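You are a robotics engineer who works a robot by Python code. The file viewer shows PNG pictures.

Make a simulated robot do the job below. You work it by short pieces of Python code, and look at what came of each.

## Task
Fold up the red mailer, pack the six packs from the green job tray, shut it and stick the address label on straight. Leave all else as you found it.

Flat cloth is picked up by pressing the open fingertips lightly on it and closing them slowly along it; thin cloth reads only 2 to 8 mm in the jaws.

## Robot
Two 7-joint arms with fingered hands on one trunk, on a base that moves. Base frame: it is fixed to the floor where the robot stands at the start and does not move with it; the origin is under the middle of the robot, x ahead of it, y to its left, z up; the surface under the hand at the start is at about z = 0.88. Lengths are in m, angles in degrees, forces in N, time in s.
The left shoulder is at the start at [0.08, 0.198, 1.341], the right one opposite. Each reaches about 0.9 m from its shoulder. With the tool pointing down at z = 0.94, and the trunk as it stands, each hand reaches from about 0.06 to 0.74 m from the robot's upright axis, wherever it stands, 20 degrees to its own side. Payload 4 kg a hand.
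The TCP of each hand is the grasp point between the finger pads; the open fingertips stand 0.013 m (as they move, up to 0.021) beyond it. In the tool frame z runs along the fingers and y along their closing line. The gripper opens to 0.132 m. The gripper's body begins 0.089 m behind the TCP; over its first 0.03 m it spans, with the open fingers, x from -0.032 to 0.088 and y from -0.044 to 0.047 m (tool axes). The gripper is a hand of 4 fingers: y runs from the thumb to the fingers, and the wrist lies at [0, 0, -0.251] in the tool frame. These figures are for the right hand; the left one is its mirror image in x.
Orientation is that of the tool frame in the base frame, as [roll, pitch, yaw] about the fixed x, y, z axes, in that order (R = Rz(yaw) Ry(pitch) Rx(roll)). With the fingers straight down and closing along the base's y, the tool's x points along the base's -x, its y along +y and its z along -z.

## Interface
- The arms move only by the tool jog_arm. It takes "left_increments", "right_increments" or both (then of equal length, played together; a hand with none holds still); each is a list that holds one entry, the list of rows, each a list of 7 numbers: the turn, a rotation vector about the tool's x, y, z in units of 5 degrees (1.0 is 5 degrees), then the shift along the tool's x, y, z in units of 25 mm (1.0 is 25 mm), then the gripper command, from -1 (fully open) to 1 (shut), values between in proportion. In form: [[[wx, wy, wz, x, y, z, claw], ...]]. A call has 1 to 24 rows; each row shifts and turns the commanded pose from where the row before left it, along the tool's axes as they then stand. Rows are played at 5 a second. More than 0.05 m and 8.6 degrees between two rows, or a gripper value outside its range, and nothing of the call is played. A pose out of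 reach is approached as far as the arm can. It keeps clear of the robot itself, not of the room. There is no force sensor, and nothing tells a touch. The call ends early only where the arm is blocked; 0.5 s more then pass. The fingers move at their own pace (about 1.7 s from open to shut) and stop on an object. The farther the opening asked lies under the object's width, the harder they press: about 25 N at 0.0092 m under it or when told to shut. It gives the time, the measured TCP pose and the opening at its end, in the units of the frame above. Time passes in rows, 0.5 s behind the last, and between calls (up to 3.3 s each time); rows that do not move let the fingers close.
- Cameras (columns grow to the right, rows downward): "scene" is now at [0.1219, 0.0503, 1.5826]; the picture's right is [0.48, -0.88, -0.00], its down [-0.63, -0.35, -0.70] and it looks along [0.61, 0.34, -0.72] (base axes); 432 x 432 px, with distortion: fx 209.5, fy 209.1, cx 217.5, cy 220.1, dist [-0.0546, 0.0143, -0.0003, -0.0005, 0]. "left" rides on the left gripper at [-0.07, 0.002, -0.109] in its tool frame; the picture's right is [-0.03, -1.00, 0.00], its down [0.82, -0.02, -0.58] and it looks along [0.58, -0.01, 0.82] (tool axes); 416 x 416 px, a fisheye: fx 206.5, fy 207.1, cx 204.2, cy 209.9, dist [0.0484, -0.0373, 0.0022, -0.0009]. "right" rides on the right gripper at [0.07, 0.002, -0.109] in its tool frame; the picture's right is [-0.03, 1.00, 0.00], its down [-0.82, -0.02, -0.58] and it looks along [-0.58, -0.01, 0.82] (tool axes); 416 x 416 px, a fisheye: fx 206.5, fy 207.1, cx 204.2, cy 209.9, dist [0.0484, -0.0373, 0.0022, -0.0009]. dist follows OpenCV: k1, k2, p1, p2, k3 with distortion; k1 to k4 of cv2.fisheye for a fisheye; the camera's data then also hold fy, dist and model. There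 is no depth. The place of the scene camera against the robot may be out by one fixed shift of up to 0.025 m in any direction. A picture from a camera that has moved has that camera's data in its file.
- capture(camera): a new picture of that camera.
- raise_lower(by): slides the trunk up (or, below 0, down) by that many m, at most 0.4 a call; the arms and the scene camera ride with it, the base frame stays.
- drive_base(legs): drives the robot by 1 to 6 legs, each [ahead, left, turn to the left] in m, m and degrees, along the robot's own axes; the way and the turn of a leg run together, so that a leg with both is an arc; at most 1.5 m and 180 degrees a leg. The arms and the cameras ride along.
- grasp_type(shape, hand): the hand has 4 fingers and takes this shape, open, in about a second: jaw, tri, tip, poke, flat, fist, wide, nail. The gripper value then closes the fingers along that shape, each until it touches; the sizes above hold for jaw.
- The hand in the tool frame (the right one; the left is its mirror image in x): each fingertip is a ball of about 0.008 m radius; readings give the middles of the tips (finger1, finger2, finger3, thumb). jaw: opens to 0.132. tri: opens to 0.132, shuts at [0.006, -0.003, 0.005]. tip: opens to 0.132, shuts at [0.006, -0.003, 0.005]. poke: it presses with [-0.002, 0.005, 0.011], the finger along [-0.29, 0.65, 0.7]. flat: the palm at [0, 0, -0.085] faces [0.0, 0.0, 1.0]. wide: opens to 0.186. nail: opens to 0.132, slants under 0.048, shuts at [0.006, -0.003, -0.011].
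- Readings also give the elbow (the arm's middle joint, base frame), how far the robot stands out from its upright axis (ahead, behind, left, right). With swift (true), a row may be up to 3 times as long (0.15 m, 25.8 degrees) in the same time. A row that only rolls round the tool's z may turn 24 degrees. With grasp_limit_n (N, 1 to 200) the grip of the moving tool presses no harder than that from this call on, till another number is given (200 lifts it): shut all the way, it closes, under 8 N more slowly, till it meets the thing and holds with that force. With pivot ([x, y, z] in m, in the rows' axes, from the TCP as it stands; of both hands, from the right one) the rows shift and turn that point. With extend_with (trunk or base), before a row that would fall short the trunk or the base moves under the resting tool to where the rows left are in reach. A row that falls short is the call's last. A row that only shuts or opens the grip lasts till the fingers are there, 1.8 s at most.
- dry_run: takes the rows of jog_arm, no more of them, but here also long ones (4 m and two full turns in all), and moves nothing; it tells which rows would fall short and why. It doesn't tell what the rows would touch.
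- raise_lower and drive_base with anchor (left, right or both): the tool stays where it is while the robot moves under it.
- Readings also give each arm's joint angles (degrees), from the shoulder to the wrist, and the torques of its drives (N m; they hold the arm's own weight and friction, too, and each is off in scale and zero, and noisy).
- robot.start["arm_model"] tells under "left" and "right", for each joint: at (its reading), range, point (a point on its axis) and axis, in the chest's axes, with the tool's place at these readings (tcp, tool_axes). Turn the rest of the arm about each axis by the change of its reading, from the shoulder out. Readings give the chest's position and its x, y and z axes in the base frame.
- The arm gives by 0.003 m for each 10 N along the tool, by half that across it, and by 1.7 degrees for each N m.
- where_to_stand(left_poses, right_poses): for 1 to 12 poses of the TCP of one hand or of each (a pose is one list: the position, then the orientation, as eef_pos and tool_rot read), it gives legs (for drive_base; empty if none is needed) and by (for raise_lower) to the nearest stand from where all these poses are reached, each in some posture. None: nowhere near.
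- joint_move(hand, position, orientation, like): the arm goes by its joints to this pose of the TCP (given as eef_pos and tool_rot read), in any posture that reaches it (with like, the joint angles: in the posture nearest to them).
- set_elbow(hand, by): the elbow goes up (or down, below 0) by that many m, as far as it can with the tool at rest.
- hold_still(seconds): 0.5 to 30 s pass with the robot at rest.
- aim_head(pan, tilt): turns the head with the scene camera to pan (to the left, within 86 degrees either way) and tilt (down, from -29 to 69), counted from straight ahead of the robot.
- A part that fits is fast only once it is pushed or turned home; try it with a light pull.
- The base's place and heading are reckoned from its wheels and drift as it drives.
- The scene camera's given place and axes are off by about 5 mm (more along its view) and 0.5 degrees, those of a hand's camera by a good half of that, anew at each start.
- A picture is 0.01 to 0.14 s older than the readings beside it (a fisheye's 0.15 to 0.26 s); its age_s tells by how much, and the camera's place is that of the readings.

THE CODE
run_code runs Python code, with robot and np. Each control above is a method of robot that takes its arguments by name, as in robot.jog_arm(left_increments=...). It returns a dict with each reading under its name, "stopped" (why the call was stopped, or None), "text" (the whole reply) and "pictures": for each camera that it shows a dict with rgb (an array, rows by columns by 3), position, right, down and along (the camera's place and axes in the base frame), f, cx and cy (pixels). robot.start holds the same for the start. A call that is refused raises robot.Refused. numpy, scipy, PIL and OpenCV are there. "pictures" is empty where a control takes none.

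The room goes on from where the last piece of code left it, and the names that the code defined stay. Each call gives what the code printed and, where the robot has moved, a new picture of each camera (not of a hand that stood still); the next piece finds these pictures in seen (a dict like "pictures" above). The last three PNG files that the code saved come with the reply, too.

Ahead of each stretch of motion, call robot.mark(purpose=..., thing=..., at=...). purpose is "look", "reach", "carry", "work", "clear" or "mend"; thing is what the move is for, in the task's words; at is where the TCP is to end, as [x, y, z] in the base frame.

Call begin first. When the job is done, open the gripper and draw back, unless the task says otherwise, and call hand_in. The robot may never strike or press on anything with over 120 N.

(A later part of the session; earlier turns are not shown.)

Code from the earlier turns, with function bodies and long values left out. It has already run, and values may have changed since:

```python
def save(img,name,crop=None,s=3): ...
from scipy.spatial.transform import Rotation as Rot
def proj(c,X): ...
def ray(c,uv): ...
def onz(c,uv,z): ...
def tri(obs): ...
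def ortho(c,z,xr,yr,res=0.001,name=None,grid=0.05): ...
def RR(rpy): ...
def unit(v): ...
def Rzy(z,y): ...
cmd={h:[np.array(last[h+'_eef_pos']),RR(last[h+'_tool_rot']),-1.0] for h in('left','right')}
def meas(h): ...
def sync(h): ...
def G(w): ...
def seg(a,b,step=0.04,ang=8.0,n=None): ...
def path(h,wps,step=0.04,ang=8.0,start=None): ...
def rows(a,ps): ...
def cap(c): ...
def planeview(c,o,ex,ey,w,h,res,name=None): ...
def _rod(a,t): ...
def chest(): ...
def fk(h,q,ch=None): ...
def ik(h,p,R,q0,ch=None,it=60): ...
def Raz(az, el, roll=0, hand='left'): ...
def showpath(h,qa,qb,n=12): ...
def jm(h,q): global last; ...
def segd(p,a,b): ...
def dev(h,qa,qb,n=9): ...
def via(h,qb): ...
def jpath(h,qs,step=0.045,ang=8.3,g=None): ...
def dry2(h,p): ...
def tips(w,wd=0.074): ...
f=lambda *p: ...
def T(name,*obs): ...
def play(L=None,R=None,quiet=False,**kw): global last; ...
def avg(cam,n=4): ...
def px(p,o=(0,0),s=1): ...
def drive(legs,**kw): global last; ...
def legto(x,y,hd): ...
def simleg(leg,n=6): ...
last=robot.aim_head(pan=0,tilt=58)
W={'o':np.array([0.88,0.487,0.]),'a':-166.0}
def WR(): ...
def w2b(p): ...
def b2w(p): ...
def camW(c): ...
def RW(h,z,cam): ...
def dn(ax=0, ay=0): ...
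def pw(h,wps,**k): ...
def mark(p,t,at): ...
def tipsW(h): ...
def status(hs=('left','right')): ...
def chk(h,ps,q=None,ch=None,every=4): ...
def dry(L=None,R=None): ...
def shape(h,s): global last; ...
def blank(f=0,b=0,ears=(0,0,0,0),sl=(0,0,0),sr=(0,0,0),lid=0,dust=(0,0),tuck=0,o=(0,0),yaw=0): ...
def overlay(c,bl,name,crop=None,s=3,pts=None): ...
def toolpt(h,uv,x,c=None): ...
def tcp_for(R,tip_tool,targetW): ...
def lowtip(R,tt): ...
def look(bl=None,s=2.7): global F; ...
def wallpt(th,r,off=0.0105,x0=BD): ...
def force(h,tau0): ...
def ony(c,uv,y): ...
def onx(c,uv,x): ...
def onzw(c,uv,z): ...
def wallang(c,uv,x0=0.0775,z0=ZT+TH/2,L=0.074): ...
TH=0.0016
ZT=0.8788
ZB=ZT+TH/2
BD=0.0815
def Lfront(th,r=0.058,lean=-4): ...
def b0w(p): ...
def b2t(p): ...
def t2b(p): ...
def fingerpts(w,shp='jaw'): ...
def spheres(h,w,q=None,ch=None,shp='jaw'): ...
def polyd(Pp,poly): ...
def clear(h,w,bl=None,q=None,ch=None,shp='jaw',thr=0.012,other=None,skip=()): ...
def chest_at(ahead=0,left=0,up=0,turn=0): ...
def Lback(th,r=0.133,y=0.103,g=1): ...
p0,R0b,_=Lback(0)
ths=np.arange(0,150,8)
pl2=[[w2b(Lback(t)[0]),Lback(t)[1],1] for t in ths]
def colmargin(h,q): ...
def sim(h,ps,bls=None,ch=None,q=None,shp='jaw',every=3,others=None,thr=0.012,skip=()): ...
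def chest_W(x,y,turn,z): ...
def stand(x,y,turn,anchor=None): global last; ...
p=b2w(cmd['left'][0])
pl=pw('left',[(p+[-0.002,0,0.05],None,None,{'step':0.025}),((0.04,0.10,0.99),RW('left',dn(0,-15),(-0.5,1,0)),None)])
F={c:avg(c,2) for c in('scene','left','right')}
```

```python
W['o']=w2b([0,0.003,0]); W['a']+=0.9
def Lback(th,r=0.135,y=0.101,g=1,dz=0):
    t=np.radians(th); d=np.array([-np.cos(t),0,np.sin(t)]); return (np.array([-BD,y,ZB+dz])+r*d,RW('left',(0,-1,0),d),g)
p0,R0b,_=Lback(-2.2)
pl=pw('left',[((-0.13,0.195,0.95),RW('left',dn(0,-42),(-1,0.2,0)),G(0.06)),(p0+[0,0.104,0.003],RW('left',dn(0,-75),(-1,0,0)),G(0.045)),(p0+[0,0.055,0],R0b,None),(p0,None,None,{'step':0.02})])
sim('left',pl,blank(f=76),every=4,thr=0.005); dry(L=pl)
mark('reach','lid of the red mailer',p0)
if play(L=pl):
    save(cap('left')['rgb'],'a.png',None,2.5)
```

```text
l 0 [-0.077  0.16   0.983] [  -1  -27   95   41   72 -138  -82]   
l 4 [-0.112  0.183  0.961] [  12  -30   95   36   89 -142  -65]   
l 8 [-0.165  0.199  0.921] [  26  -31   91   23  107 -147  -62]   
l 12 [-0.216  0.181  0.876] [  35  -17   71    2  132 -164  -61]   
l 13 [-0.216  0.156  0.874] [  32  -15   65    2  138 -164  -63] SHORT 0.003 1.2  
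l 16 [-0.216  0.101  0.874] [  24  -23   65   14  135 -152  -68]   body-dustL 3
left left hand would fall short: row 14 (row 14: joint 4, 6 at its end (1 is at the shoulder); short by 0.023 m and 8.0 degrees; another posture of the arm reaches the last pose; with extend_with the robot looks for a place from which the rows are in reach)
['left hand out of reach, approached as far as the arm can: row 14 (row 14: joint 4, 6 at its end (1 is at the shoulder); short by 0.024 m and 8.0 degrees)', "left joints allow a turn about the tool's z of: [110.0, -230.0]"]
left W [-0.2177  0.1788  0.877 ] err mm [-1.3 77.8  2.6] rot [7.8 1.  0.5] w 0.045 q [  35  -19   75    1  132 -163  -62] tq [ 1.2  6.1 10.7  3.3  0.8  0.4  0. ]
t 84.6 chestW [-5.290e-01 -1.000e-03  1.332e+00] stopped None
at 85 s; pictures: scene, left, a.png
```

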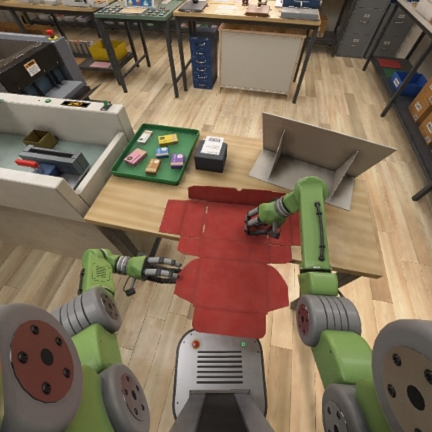

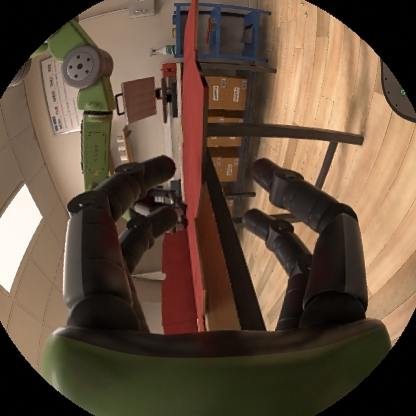

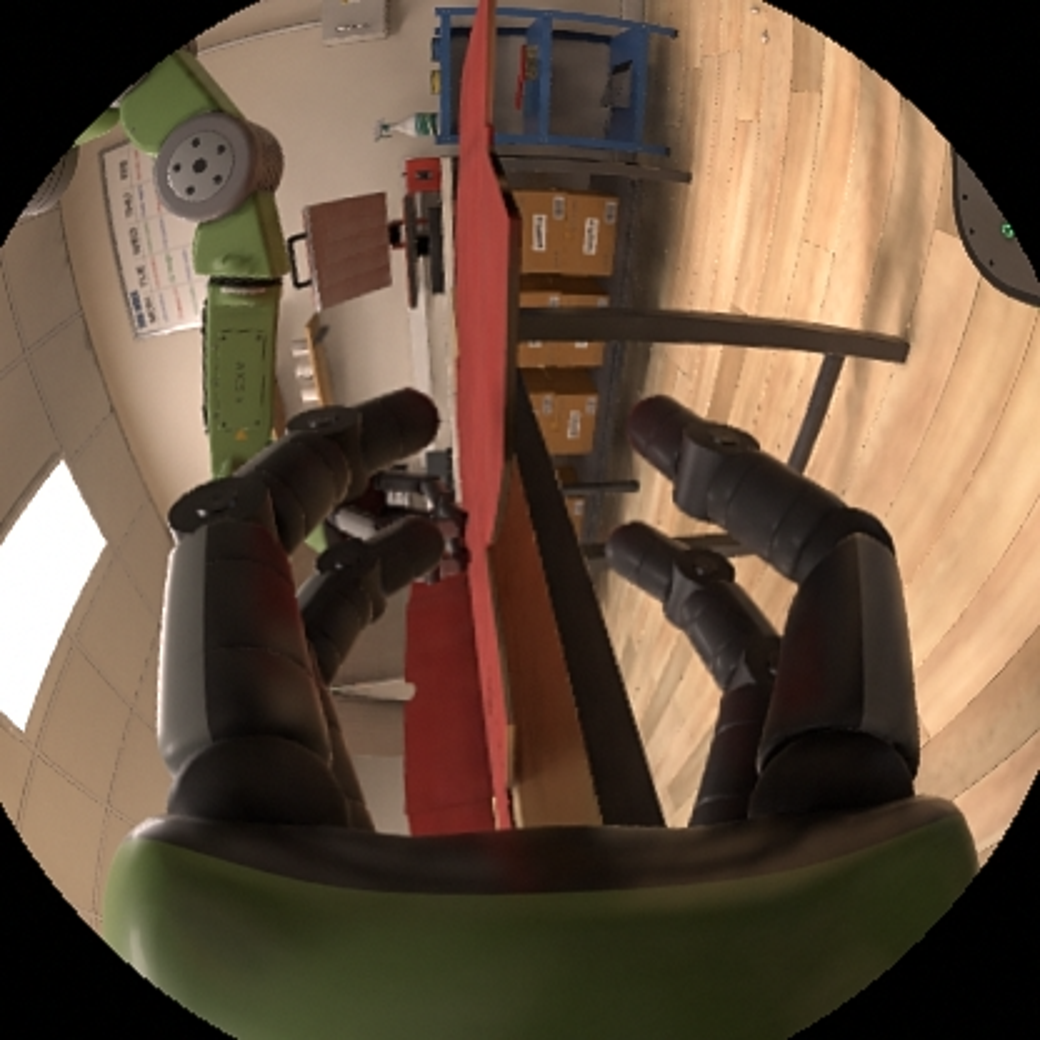

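```python
def dry(L=None,R=None):
    ok=True
    for h,p in(('left',L),('right',R)):
        if p:
            if len(p)>24: p=[p[int(round(i))] for i in np.linspace(0,len(p)-1,24)]
            t=robot.dry_run(**{h+'_increments':[rows(cmd[h],p)]})['text'].split('\n')[0]
            if 'every row' not in t: ok=False; print('DRY',h,t)
    return ok
LOG=[]
def play(L=None,R=None,quiet=False,force=False,**kw):
    global last
    if not force and not dry(L,R): print('not played'); return False
    ps={h:list(p) for h,p in(('left',L),('right',R)) if p}
    n=max(len(p) for p in ps.values())
    for h in ps: ps[h]+= [ps[h][-1]]*(n-len(ps[h]))
    k=int(np.ceil(n/24)); m=int(np.ceil(n/k))
    for i in range(0,n,m):
        args={h+'_increments':[rows(cmd[h],ps[h][i:i+m])] for h in ps}
        last=robot.jog_arm(**args,**kw); LOG.append({a:b for a,b in last.items() if a!='pictures'})
        for h in ps: cmd[h]=list(ps[h][i:i+m][-1])
        short=[l for l in last['text'].split('\n') if 'out of reach' in l]
        if last['stopped'] or short:
            print('STOPPED at chunk',i,last['stopped'],short); status(ps.keys())
            for h in ps: sync(h)
            return False
    extra=[l for l in last['text'].split('\n') if ':' not in l]
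    if extra: print(extra)
    if not quiet: status(ps.keys())
    return True
sync('left'); cmd['left'][2]=G(0.045)
p0=p0+[0,0.002,0.002]
pl=pw('left',[(p0+[0,0.04,0],RW('left',dn(0,-83),(-1,0,0.04)),None,{'step':0.02}),(p0,R0b,None,{'step':0.02})])
sim('left',pl,blank(f=76),every=1,thr=0.005)
if play(L=pl):
    save(cap('left')['rgb'],'a.png',None,2.5)
```

```text
l 0 [-0.217  0.161  0.877] [  33  -22   75    4  131 -160  -62]   
l 1 [-0.216  0.143  0.876] [  30  -25   75    7  129 -156  -62]   
l 2 [-0.216  0.123  0.876] [  27  -25   72    8  132 -154  -65]   
l 3 [-0.216  0.103  0.876] [  24  -25   69    9  134 -152  -69]   
left W [-0.2185  0.1021  0.8758] err mm [-2.1 -0.9 -0.6] rot [ 0.1  0.2 -0.3] w 0.045 q [  24  -24   68    9  133 -151  -70] tq [ 0.5  4.   9.3  3.2  0.9  0.4 -0.1]
t 85.9 chestW [-5.300e-01 -1.000e-03  1.336e+00] stopped None
at 86 s; pictures: scene, left, a.png
```

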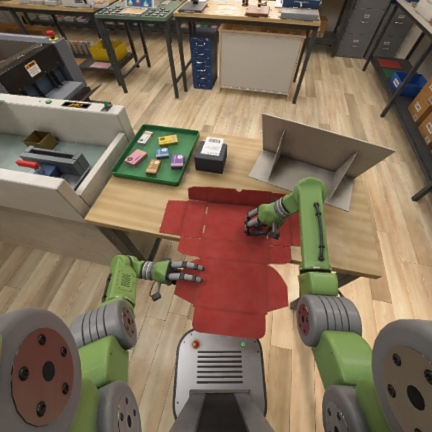

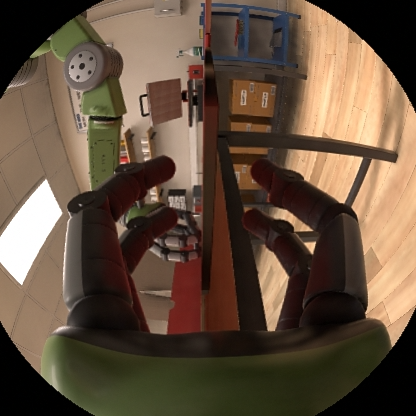

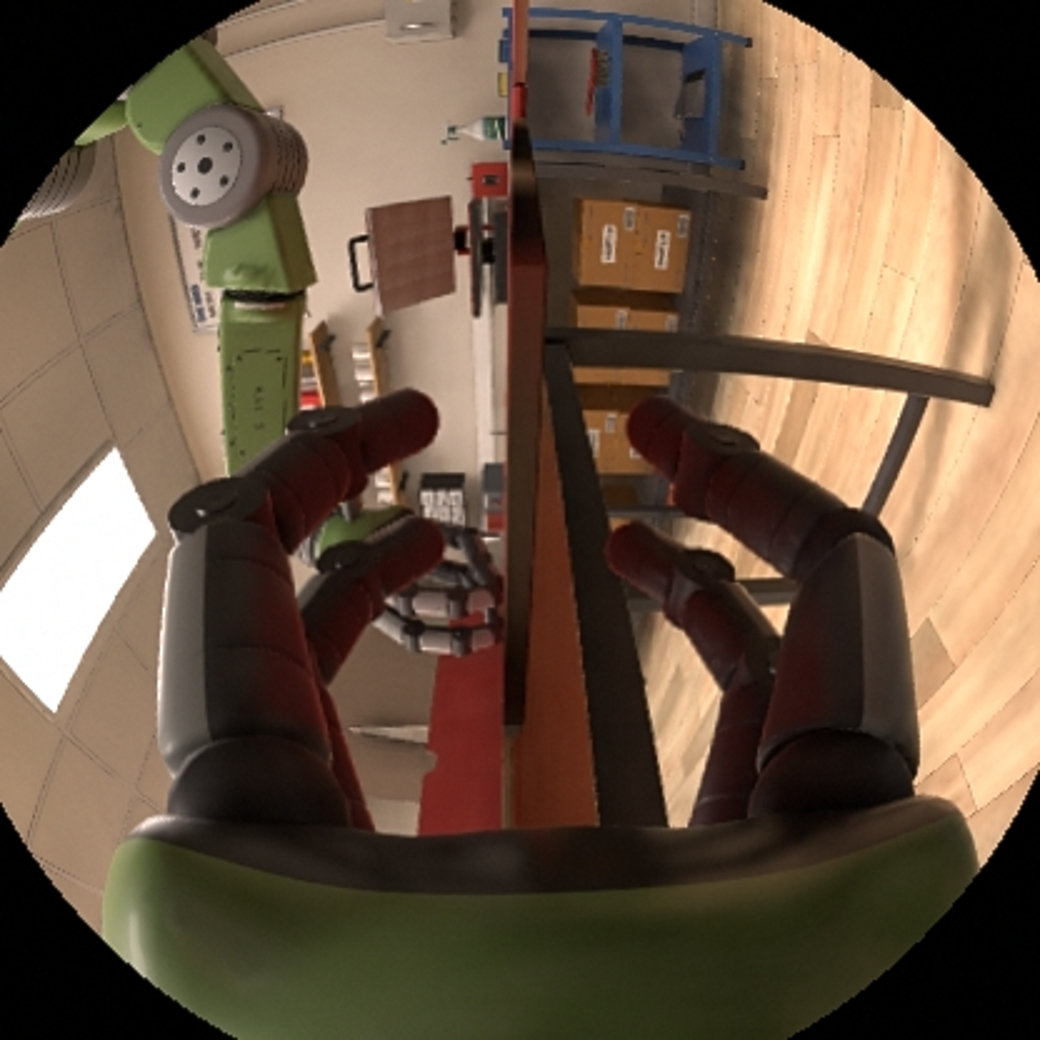

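```python
mark('work','back wall of the red mailer',Lback(140)[0])
pl=pw('left',[(None,None,1,{'n':1})])+pw('left',[Lback(t,y=0.103)+({'n':1},) for t in np.arange(0,37,4)])
sim('left',pl[1:],None,every=5)
pr=pw('right',[(b2w(cmd['right'][0])+[0,0,-0.0015],None,None,{'n':1})])
play(L=pl,R=pr)
print(last['left_fingertips'])
look(blank(f=76,b=36))
```

```text
l 0 [-0.217  0.103  0.88 ] [  24  -24   69    8  133 -151  -68]   
l 5 [-0.208  0.103  0.926] [  23  -31   85    2  136 -152  -44]   
l 9 [-0.191  0.103  0.959] [  22  -32   91    2  139 -152  -23]   
left W [-0.1912  0.103   0.9576] err mm [-0.5 -0.  -1.4] rot [ 0.   0.2 -0.3] w 0.0134 q [  22  -32   92    1  139 -152  -23] tq [ 1.4  5.6 11.8  4.6  1.6  1.  -0.1]
right W [-0.0328 -0.0507  0.897 ] err mm [ 2.3 -0.4  7. ] rot [ 0.5 -0.4  0.4] w 0.0 q [   5  -21   67   55   73 -122  -40] tq [-0.2  5.6  9.3  3.9 -0.6 -0.6 -0.2]
t 88.5 chestW [-0.53  -0.     1.336] stopped None
[[-0.0183, -0.0023, 0.0006], [0.0183, -0.0003, 0.0005], [0.0183, -0.0133, 0.0025], [-0.0192, -0.014, 0.0032]]
at 88 s; pictures: scene, left, a.png, b.png, c.png
```

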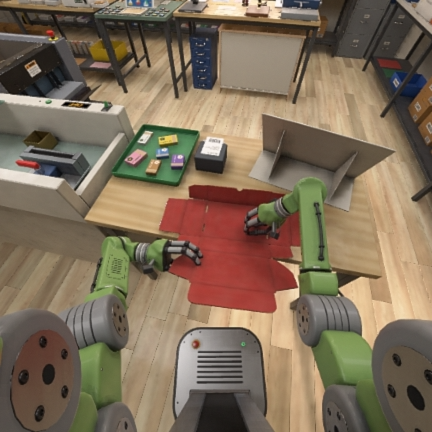

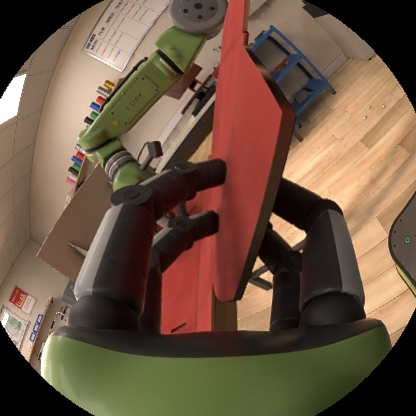

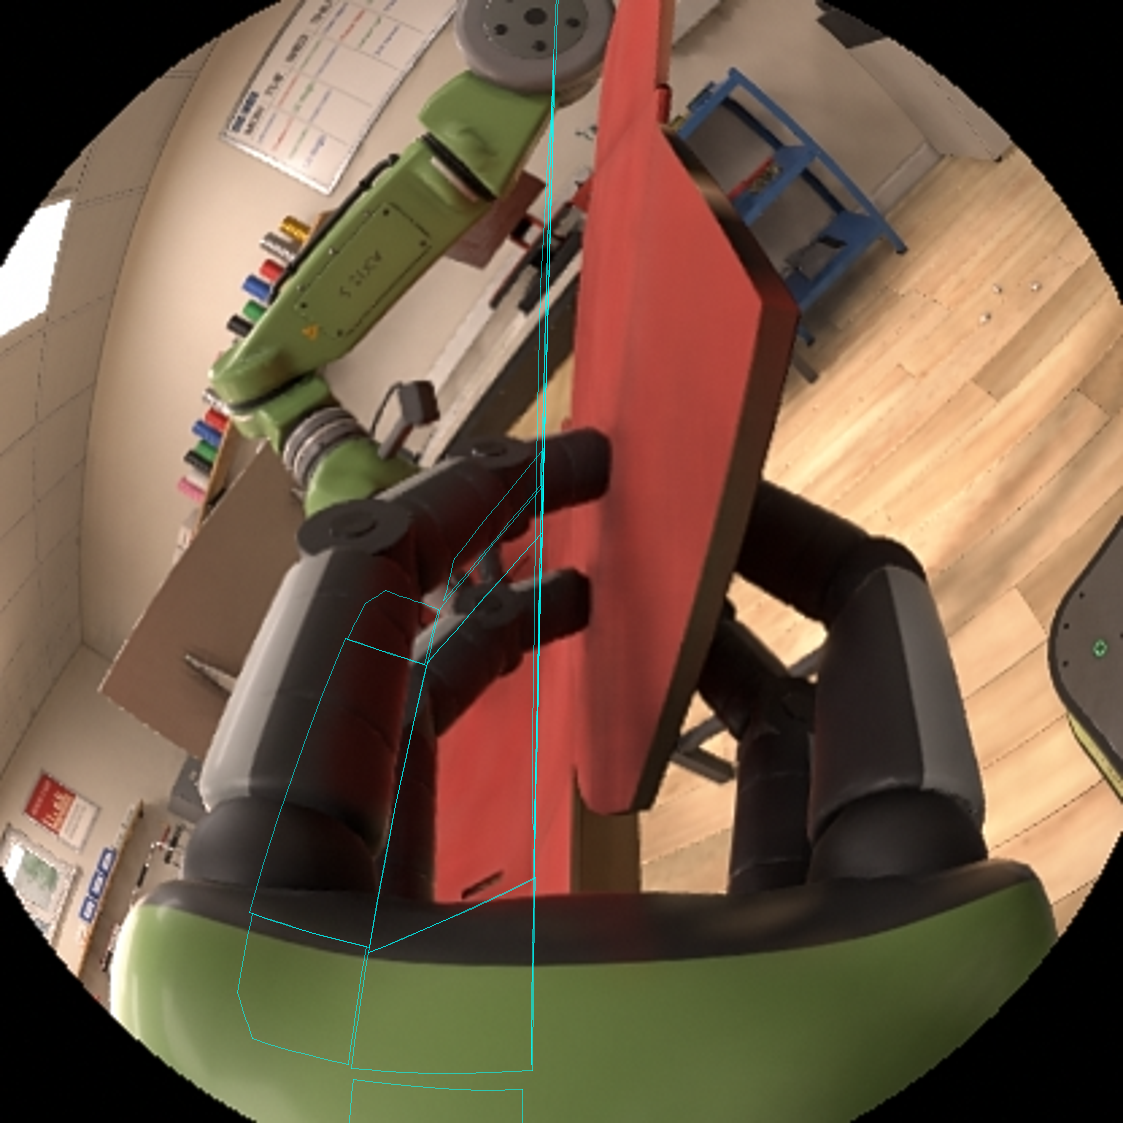

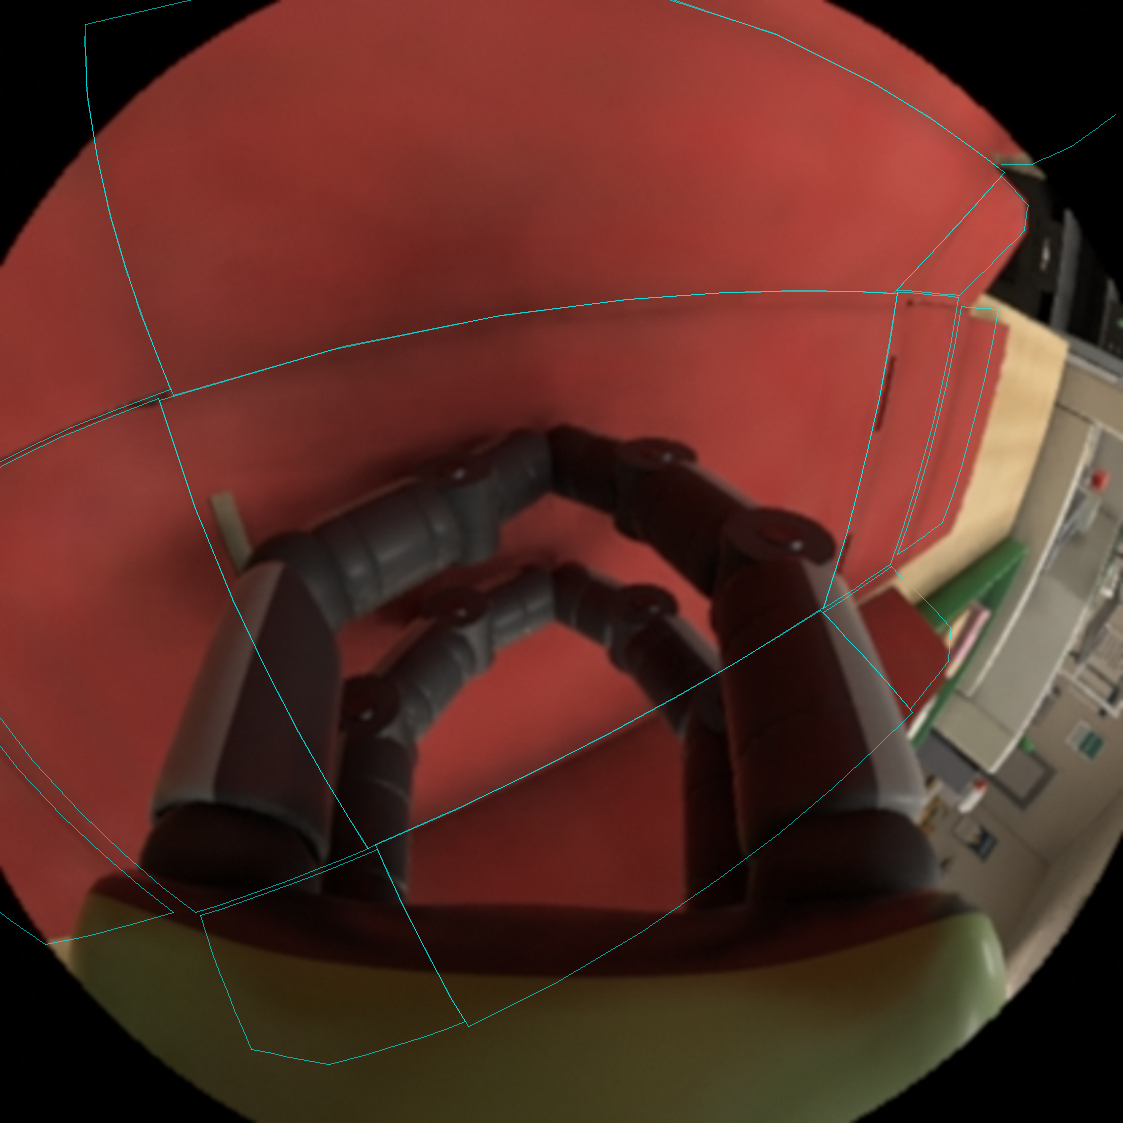

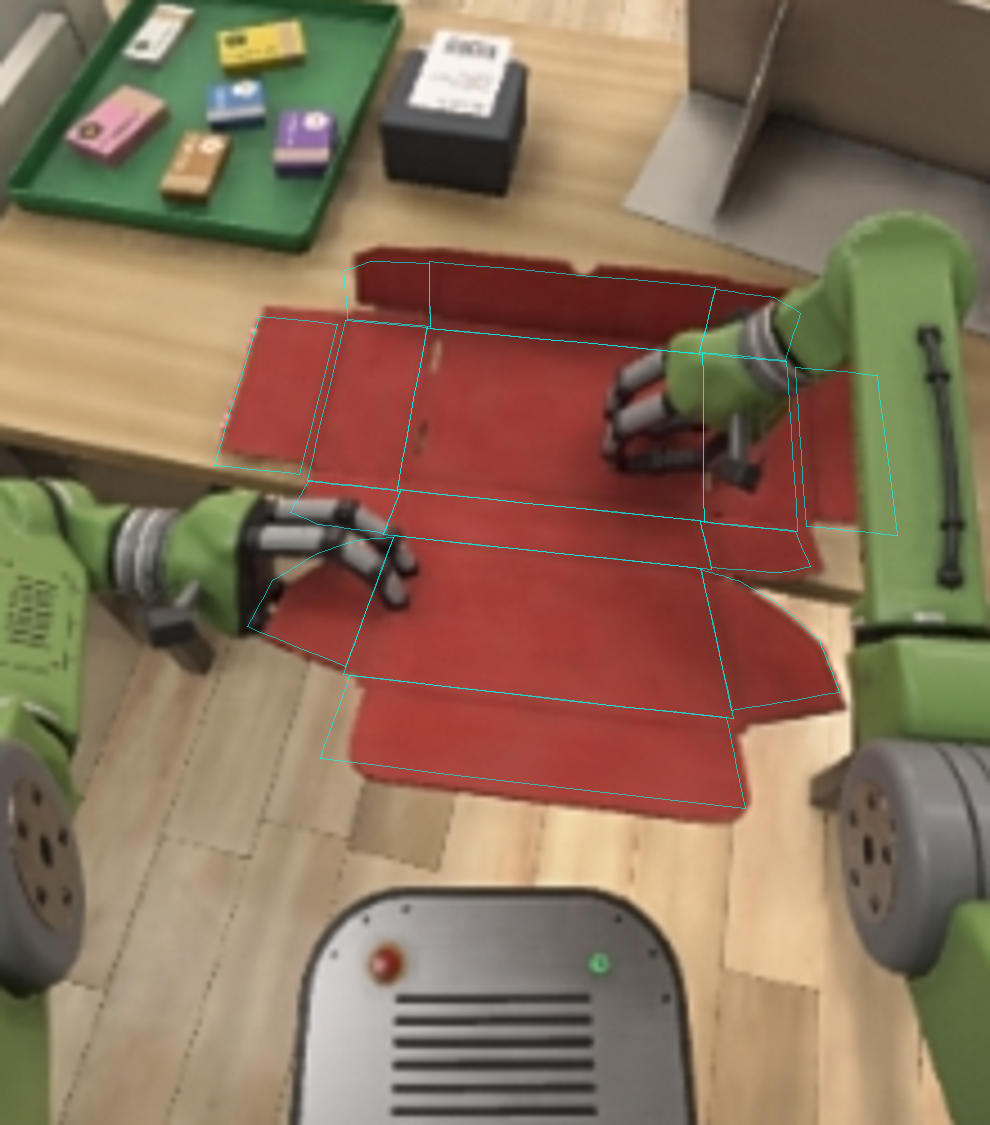

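```python
Rr=cmd['right'][1]; tipR=np.array([0,-0.005,0.005]); 
tipR=lowtip(Rr,[[0,0.006,0.005],[0,-0.006,0.005]])
cR=b2w(cmd['right'][0])+(WR().inv()*Rr).apply(tipR)
Rl=Rot.from_rotvec(WR().apply([np.radians(13),0,0]))*Rr
pr=pw('right',[(tcp_for(Rl,tipR,cR),Rl,None,{'n':4})])
ths=np.arange(41,67,5)
pl=pw('left',[Lback(t,y=0.103,g=G(0.005))+({'n':1},) for t in ths])
sim('right',pr+[pr[-1]]*2,[blank(f=76,b=t-5) for t in ths],every=1,thr=0.02,skip=('base','table','outerR'))
sim('left',pl,None,every=1); dry(L=pl,R=pr)
Rflat=RW('right',dn(0,0),(0,-1,0))
for a,u in((0,0),(0.04,0),(0,-0.04),(0.04,-0.03)):
    print('---',a,u); ch=chest_at(a,0,u)
    ths=np.arange(30,156,12); pl2=[[w2b(Lback(t,y=0.103)[0]),Lback(t)[1],1] for t in ths]
    sim('left',pl2,[blank(f=76,b=min(t,150)) for t in ths],ch,skip=('lid','dustL'),every=5)
    sim('right',[[w2b((0,-0.246,0.893)),Rflat,G(0.1)]]*len(ths),[blank(f=76,b=t) for t in ths],ch,every=20,skip=('innerR','table'))
```

```text
r 0 [-0.035 -0.051  0.89 ] [   6  -20   65   55   74 -120  -43]   dist-back 19
r 1 [-0.035 -0.051  0.89 ] [   8  -20   64   54   78 -120  -44]   dist-back 19 | forearm-dustR 11
r 2 [-0.035 -0.052  0.89 ] [  10  -19   63   53   81 -119  -46]   dist-back 19 | forearm-dustR 2
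r 3 [-0.035 -0.052  0.89 ] [  11  -19   63   52   84 -119  -48]   dist-back 18 | forearm-dustR -7
r 4 [-0.035 -0.052  0.89 ] [  11  -19   63   52   84 -119  -48]   cam-back 15 | cam-backearR 16 | cam-lid 13 | forearm-dustR -8
r 5 [-0.035 -0.052  0.89 ] [  11  -19   63   52   84 -119  -48]   cam-back 10 | cam-backearR 11 | cam-lid 6 | forearm-dustR -10
l 0 [-0.183  0.103  0.968] [  21  -32   92    2  139 -151  -17]   
l 1 [-0.175  0.103  0.977] [  20  -31   92    2  140 -151  -11]   
l 2 [-0.166  0.103  0.985] [  20  -30   92    2  140 -150   -5]   
l 3 [-0.157  0.103  0.992] [  19  -28   92    2  140 -149    1]   
l 4 [-0.147  0.103  0.998] [  18  -26   91    2  140 -148    6]   
l 5 [-0.136  0.103  1.003] [  18  -24   90    2  140 -147   12]   
--- 0 0
l 0 [-0.198  0.103  0.947] [  22  -32   89    3  138 -152  -30]   
l 5 [-0.082  0.103  1.015] [  15   -9   78    2  138 -142   36]   
l 10 [0.035 0.103 0.947] [  10   62  -17    8  126 -128   68] SHORT 0.012 0.6  mid-frontearL 11
r 0 [ 0.    -0.246  0.893] [  14    1   39   72   59 -147 -128]   
r 1 [ 0.    -0.246  0.893] [  14    1   39   72   59 -147 -128]   forearm-dustR 9
r 2 [ 0.    -0.246  0.893] [  14    1   39   72   59 -147 -128]   forearm-dustR 6
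r 3 [ 0.    -0.246  0.893] [  14    1   39   72   59 -147 -128]   forearm-dustR 4
r 4 [ 0.    -0.246  0.893] [  14    1   39   72   59 -147 -128]   forearm-dustR 9
r 10 [ 0.    -0.246  0.893] [  14    1   39   72   59 -147 -128]   
--- 0.04 0
l 0 [-0.198  0.103  0.947] [  25  -43   95    6  141 -158  -27]  COLUMN 0.003 
l 1 [-0.182  0.103  0.97 ] [  24  -44   95   13  145 -159   -9]  COLUMN 0.000 
l 2 [-0.161  0.103  0.989] [  22  -42   95   14  145 -156    6]  COLUMN 0.005 
l 5 [-0.082  0.103  1.015] [  16  -21   89    3  140 -145   36]   
l 10 [0.035 0.103 0.947] [  11   32   25    3  130 -133   77]   mid-frontearL 11
r 0 [ 0.    -0.246  0.893] [  15   -8   43   79   63 -151 -126]   
r 1 [ 0.    -0.246  0.893] [  15   -8   43   79   63 -151 -126]   forearm-dustR -1
r 2 [ 0.    -0.246  0.893] [  15   -8   43   79   63 -151 -126]   forearm-dustR -2
r 3 [ 0.    -0.246  0.893] [  15   -8   43   79   63 -151 -126]   forearm-dustR 0
r 4 [ 0.    -0.246  0.893] [  15   -8   43   79   63 -151 -126]   forearm-dustR 5
r 10 [ 0.    -0.246  0.893] [  15   -8   43   79   63 -151 -126]   
--- 0 -0.04
l 0 [-0.198  0.103  0.947] [  22  -40   94   13  146 -157  -18]  COLUMN 0.009 
l 1 [-0.182  0.103  0.97 ] [  21  -39   95   16  148 -156   -2]  COLUMN 0.010 
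l 5 [-0.082  0.103  1.015] [  15  -13   87    2  141 -143   41]   
l 10 [0.035 0.103 0.947] [  10   44   15    4  131 -132   80]   mid-frontearL 11
r 0 [ 0.    -0.246  0.893] [  14    0   46   71   70 -160 -117]   elbow-dustR 6
r 1 [ 0.    -0.246  0.893] [  14    0   46   71   70 -160 -117]   forearm-dustR -6
r 2 [ 0.    -0.246  0.893] [  14    0   46   71   70 -160 -117]   forearm-dustR -2
r 3 [ 0.    -0.246  0.893] [  14    0   46   71   70 -160 -117]   forearm-dustR 4
r 4 [ 0.    -0.246  0.893] [  14    0   46   71   70 -160 -117]   forearm-dustR 7
r 10 [ 0.    -0.246  0.893] [  14    0   46   71   70 -160 -117]   
--- 0.04 -0.03
l 0 [-0.198  0.103  0.947] [  25  -50   95   21  150 -164  -14]  COLUMN 0.000 
l 1 [-0.182  0.103  0.97 ] [  24  -49   95   25  153 -164    4]  COLUMN 0.000 
l 2 [-0.161  0.103  0.989] [  22  -46   95   26  152 -160   16]  COLUMN 0.000 
l 3 [-0.136  0.103  1.003] [  20  -41   95   23  149 -155   27]  COLUMN 0.004 
l 5 [-0.082  0.103  1.015] [  16  -26   90   13  144 -146   45]   
l 10 [0.035 0.103 0.947] [  11   23   40    2  132 -134   84]   mid-frontearL 11
r 0 [ 0.    -0.246  0.893] [  15   -9   49   77   72 -162 -117]   elbow-dustR 0
r 1 [ 0.    -0.246  0.893] [  15   -9   49   77   72 -162 -117]   forearm-dustR -12
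r 2 [ 0.    -0.246  0.893] [  15   -9   49   77   72 -162 -117]   forearm-dustR -8
r 3 [ 0.    -0.246  0.893] [  15   -9   49   77   72 -162 -117]   forearm-dustR 0
r 4 [ 0.    -0.246  0.893] [  15   -9   49   77   72 -162 -117]   forearm-dustR 4
r 10 [ 0.    -0.246  0.893] [  15   -9   49   77   72 -162 -117]
at 88 s; pictures: scene
```

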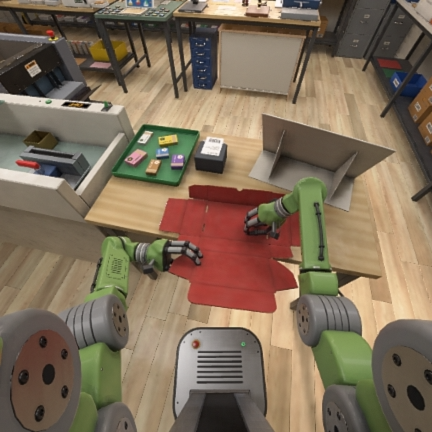

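```python
last=robot.set_elbow(hand='right',by=0.045); status(['right']); print(b2w(last['right_elbow']))
Rl=Rot.from_rotvec(WR().apply([np.radians(8),0,0]))*Rr
pr=pw('right',[(tcp_for(Rl,tipR,cR),Rl,None,{'n':3})])
ths=np.arange(40,61,4)
pl=pw('left',[Lback(t,y=0.103,g=G(0.004))+({'n':1},) for t in ths])
sim('right',pr+[pr[-1]]*3,[blank(f=76,b=t-3) for t in ths],every=1,thr=0.02,skip=('base','table','outerR'))
play(L=pl,R=pr); print(last['left_fingertips'])
look(blank(f=76,b=57))
```

```text
right W [-0.0328 -0.0507  0.8969] err mm [ 2.3 -0.4  6.9] rot [ 0.5 -0.4  0.4] w 0.0 q [   5  -21   67   55   73 -122  -40] tq [-0.1  5.   9.3  3.9 -0.6 -0.6 -0.2]
t 89.3 chestW [-0.53  -0.     1.336] stopped None
[-0.34247355 -0.18539494  1.0877    ]
r 0 [-0.035 -0.051  0.89 ] [   6  -20   65   55   74 -120  -42]   dist-back 19
r 1 [-0.035 -0.051  0.89 ] [   7  -20   65   54   76 -120  -44]   dist-back 19 | forearm-dustR 12
r 2 [-0.035 -0.051  0.89 ] [   9  -20   64   53   79 -120  -45]   dist-back 19 | forearm-dustR 4
r 3 [-0.035 -0.051  0.89 ] [   9  -20   64   53   79 -120  -45]   dist-back 19 | forearm-dustR -5
r 4 [-0.035 -0.051  0.89 ] [   9  -20   64   53   79 -120  -45]   dist-back 19 | cam-lid 18 | forearm-dustR -10
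r 5 [-0.035 -0.051  0.89 ] [   9  -20   64   53   79 -120  -45]   dist-back 19 | cam-lid 12 | forearm-dustR -14
left W [-0.1499  0.1033  0.995 ] err mm [-0.9  0.3 -1.5] rot [-0.   0.  -0.5] w 0.0134 q [  18  -27   93    2  141 -149    6] tq [ 0.8  6.3 12.   4.6  1.4  1.2  0. ]
right W [-0.0332 -0.0519  0.8974] err mm [ 2.  -0.7  7.1] rot [ 0.4 -0.9  0.3] w 0.0 q [   9  -22   68   52   80 -120  -46] tq [-0.4  5.   8.5  3.3 -0.1 -0.4 -0.1]
t 91.2 chestW [-5.300e-01 -1.000e-03  1.333e+00] stopped None
[[-0.0183, -0.0023, 0.0006], [0.0183, -0.0003, 0.0005], [0.0183, -0.0133, 0.0025], [-0.0191, -0.0149, 0.0027]]
at 91 s; pictures: scene, right, left, a.png, b.png, c.png
```

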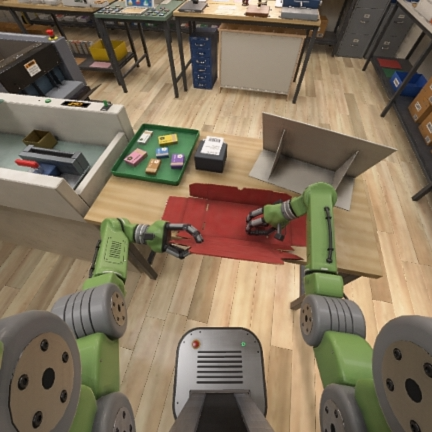

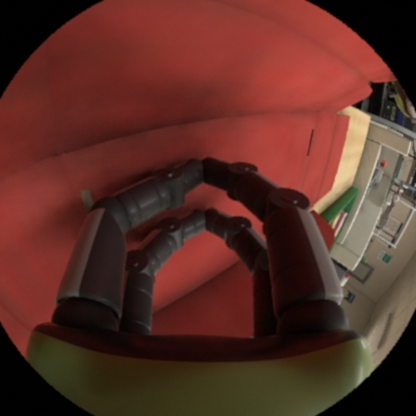

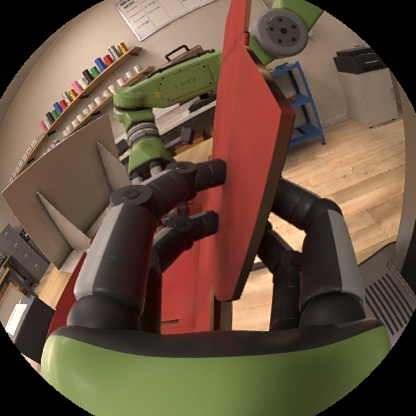

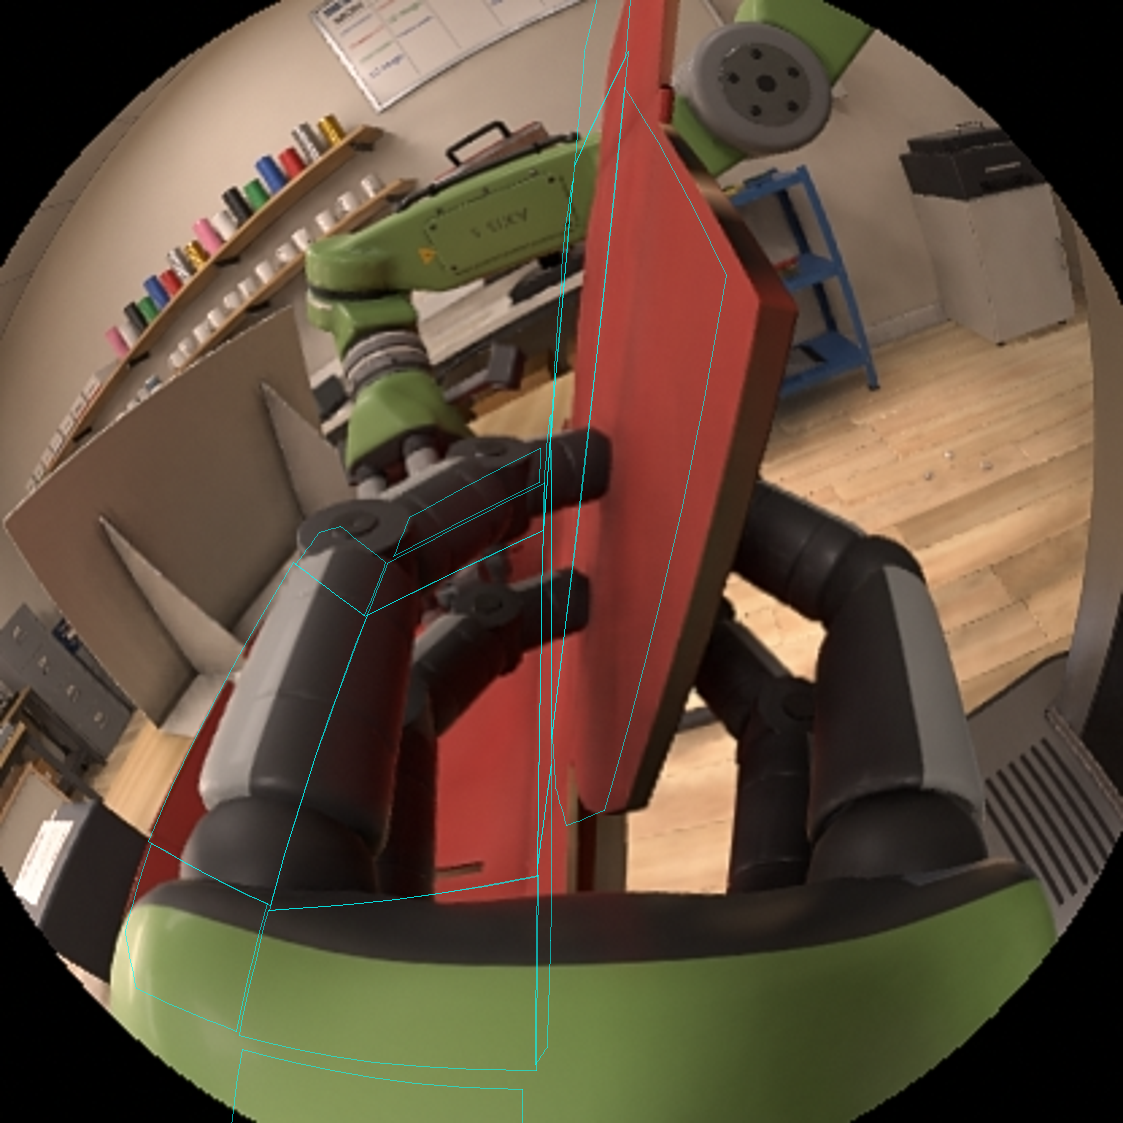

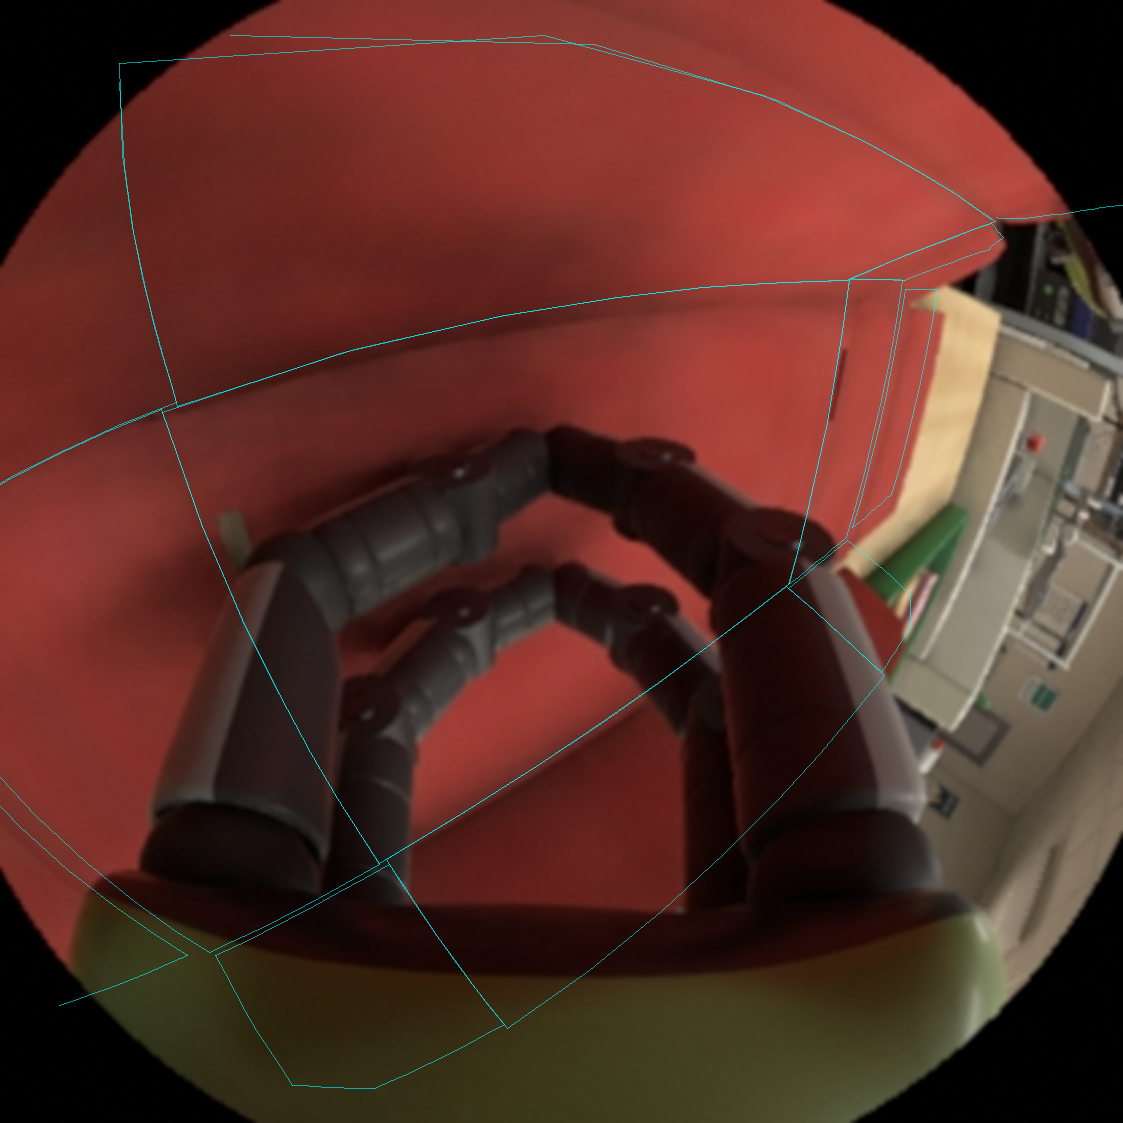

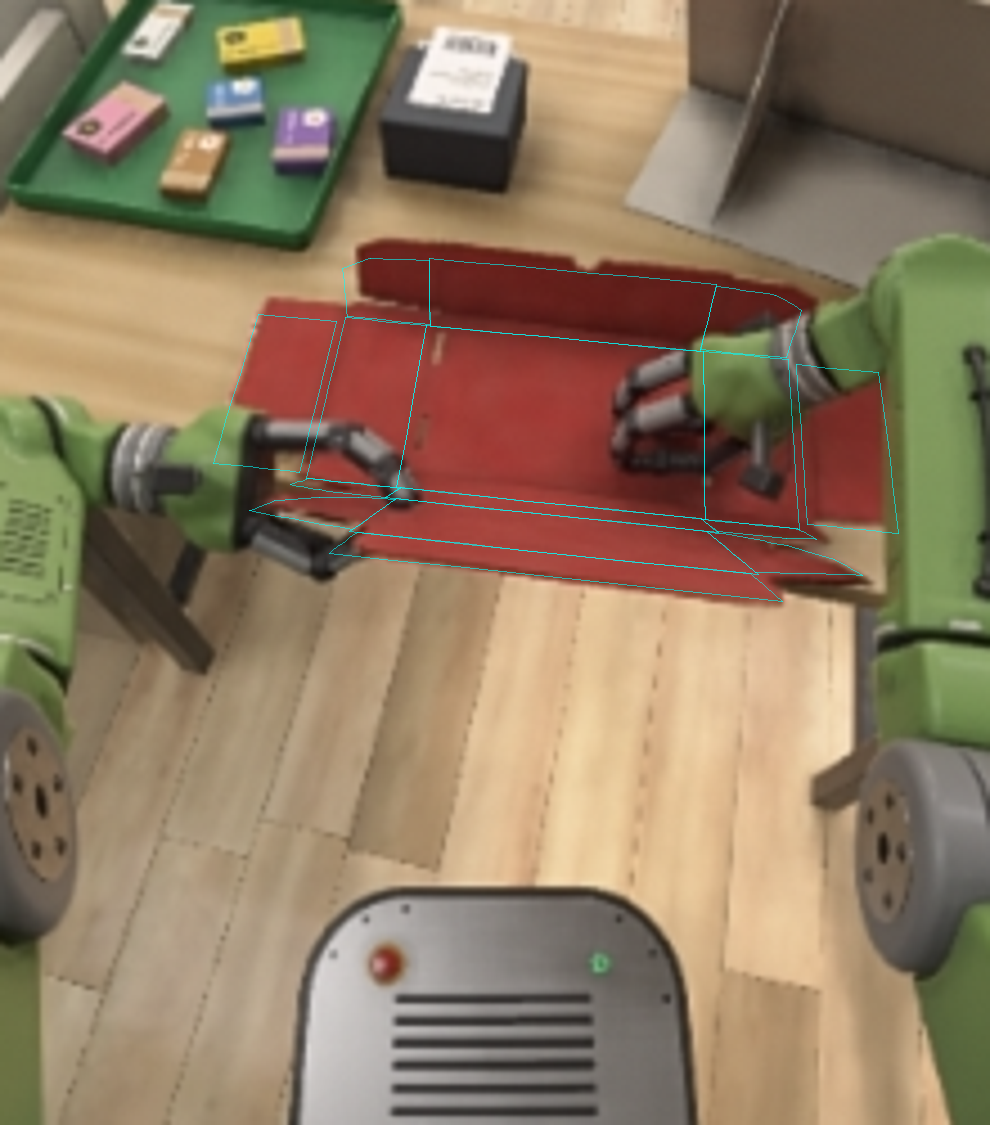

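```python
Rflat=RW('right',dn(0,4),(0,-1,0))
p=b2w(cmd['right'][0])
pr=pw('right',[(p+[0.003,-0.005,0.025],None,None,{'n':2}),((0.0,-0.17,0.93),RW('right',dn(0,20),(-1,-1,0)),G(0.05)),((0.0,-0.248,0.915),Rflat,G(0.1)),((0.0,-0.248,0.897),None,None,{'n':2}),((0.0,-0.248,0.887),None,None,{'n':2})],ang=8.4)
sim('right',pr,blank(f=76,b=56),every=4,skip=('base','table','innerR'))
mark('work','red mailer',(0,-0.248,0.887))
play(R=pr); status(['left']); print(last['left_fingertips'],last['right_fingertips'])
look(blank(f=76,b=57))
```

```text
r 0 [-0.034 -0.054  0.903] [   9  -21   68   51   80 -121  -44]   forearm-dustR -4
r 1 [-0.032 -0.056  0.915] [   9  -21   70   51   81 -123  -42]   forearm-dustR 2
r 2 [-0.027 -0.075  0.918] [  11  -18   70   50   82 -128  -47]   forearm-dustR 7
r 4 [-0.016 -0.113  0.923] [  13  -13   68   49   81 -136  -58]   
r 8 [ 0.    -0.183  0.928] [  15   -6   62   53   77 -146  -85]   
r 12 [ 0.    -0.235  0.918] [  16   -2   51   63   71 -152 -115]   
r 16 [-0.    -0.248  0.892] [  16    1   41   70   63 -147 -129]   
r 17 [-0.    -0.248  0.887] [  16    1   40   70   63 -146 -130]   
right W [ 0.0042 -0.2494  0.8968] err mm [ 4.2 -1.4  9.8] rot [-0.1 -0.1  0.4] w 0.1003 q [  17    0   44   67   62 -145 -132] tq [-0.5  5.3  5.2  1.7 -0.4 -0.1 -0.1]
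t 95.2 chestW [-5.310e-01 -1.000e-03  1.339e+00] stopped None
left W [-0.1498  0.1028  0.995 ] err mm [-0.8 -0.2 -1.5] rot [-0.1 -0.4 -0.3] w 0.0132 q [  18  -27   91    2  140 -148    5] tq [ 1.3  6.4 11.2  4.5  1.2  0.8  0.2]
t 95.2 chestW [-5.310e-01 -1.000e-03  1.339e+00] stopped None
[[-0.0175, -0.0029, 0.0016], [0.0181, 0.0012, 0.0012], [0.0187, -0.0117, 0.0033], [-0.0176, -0.0144, 0.0036]] [[0.0185, 0.0592, 0.0038], [-0.0185, 0.0598, 0.0058], [-0.0176, -0.0583, 0.0054], [0.0183, -0.058, 0.0057]]
at 95 s; pictures: scene, right, a.png, b.png, c.png
```

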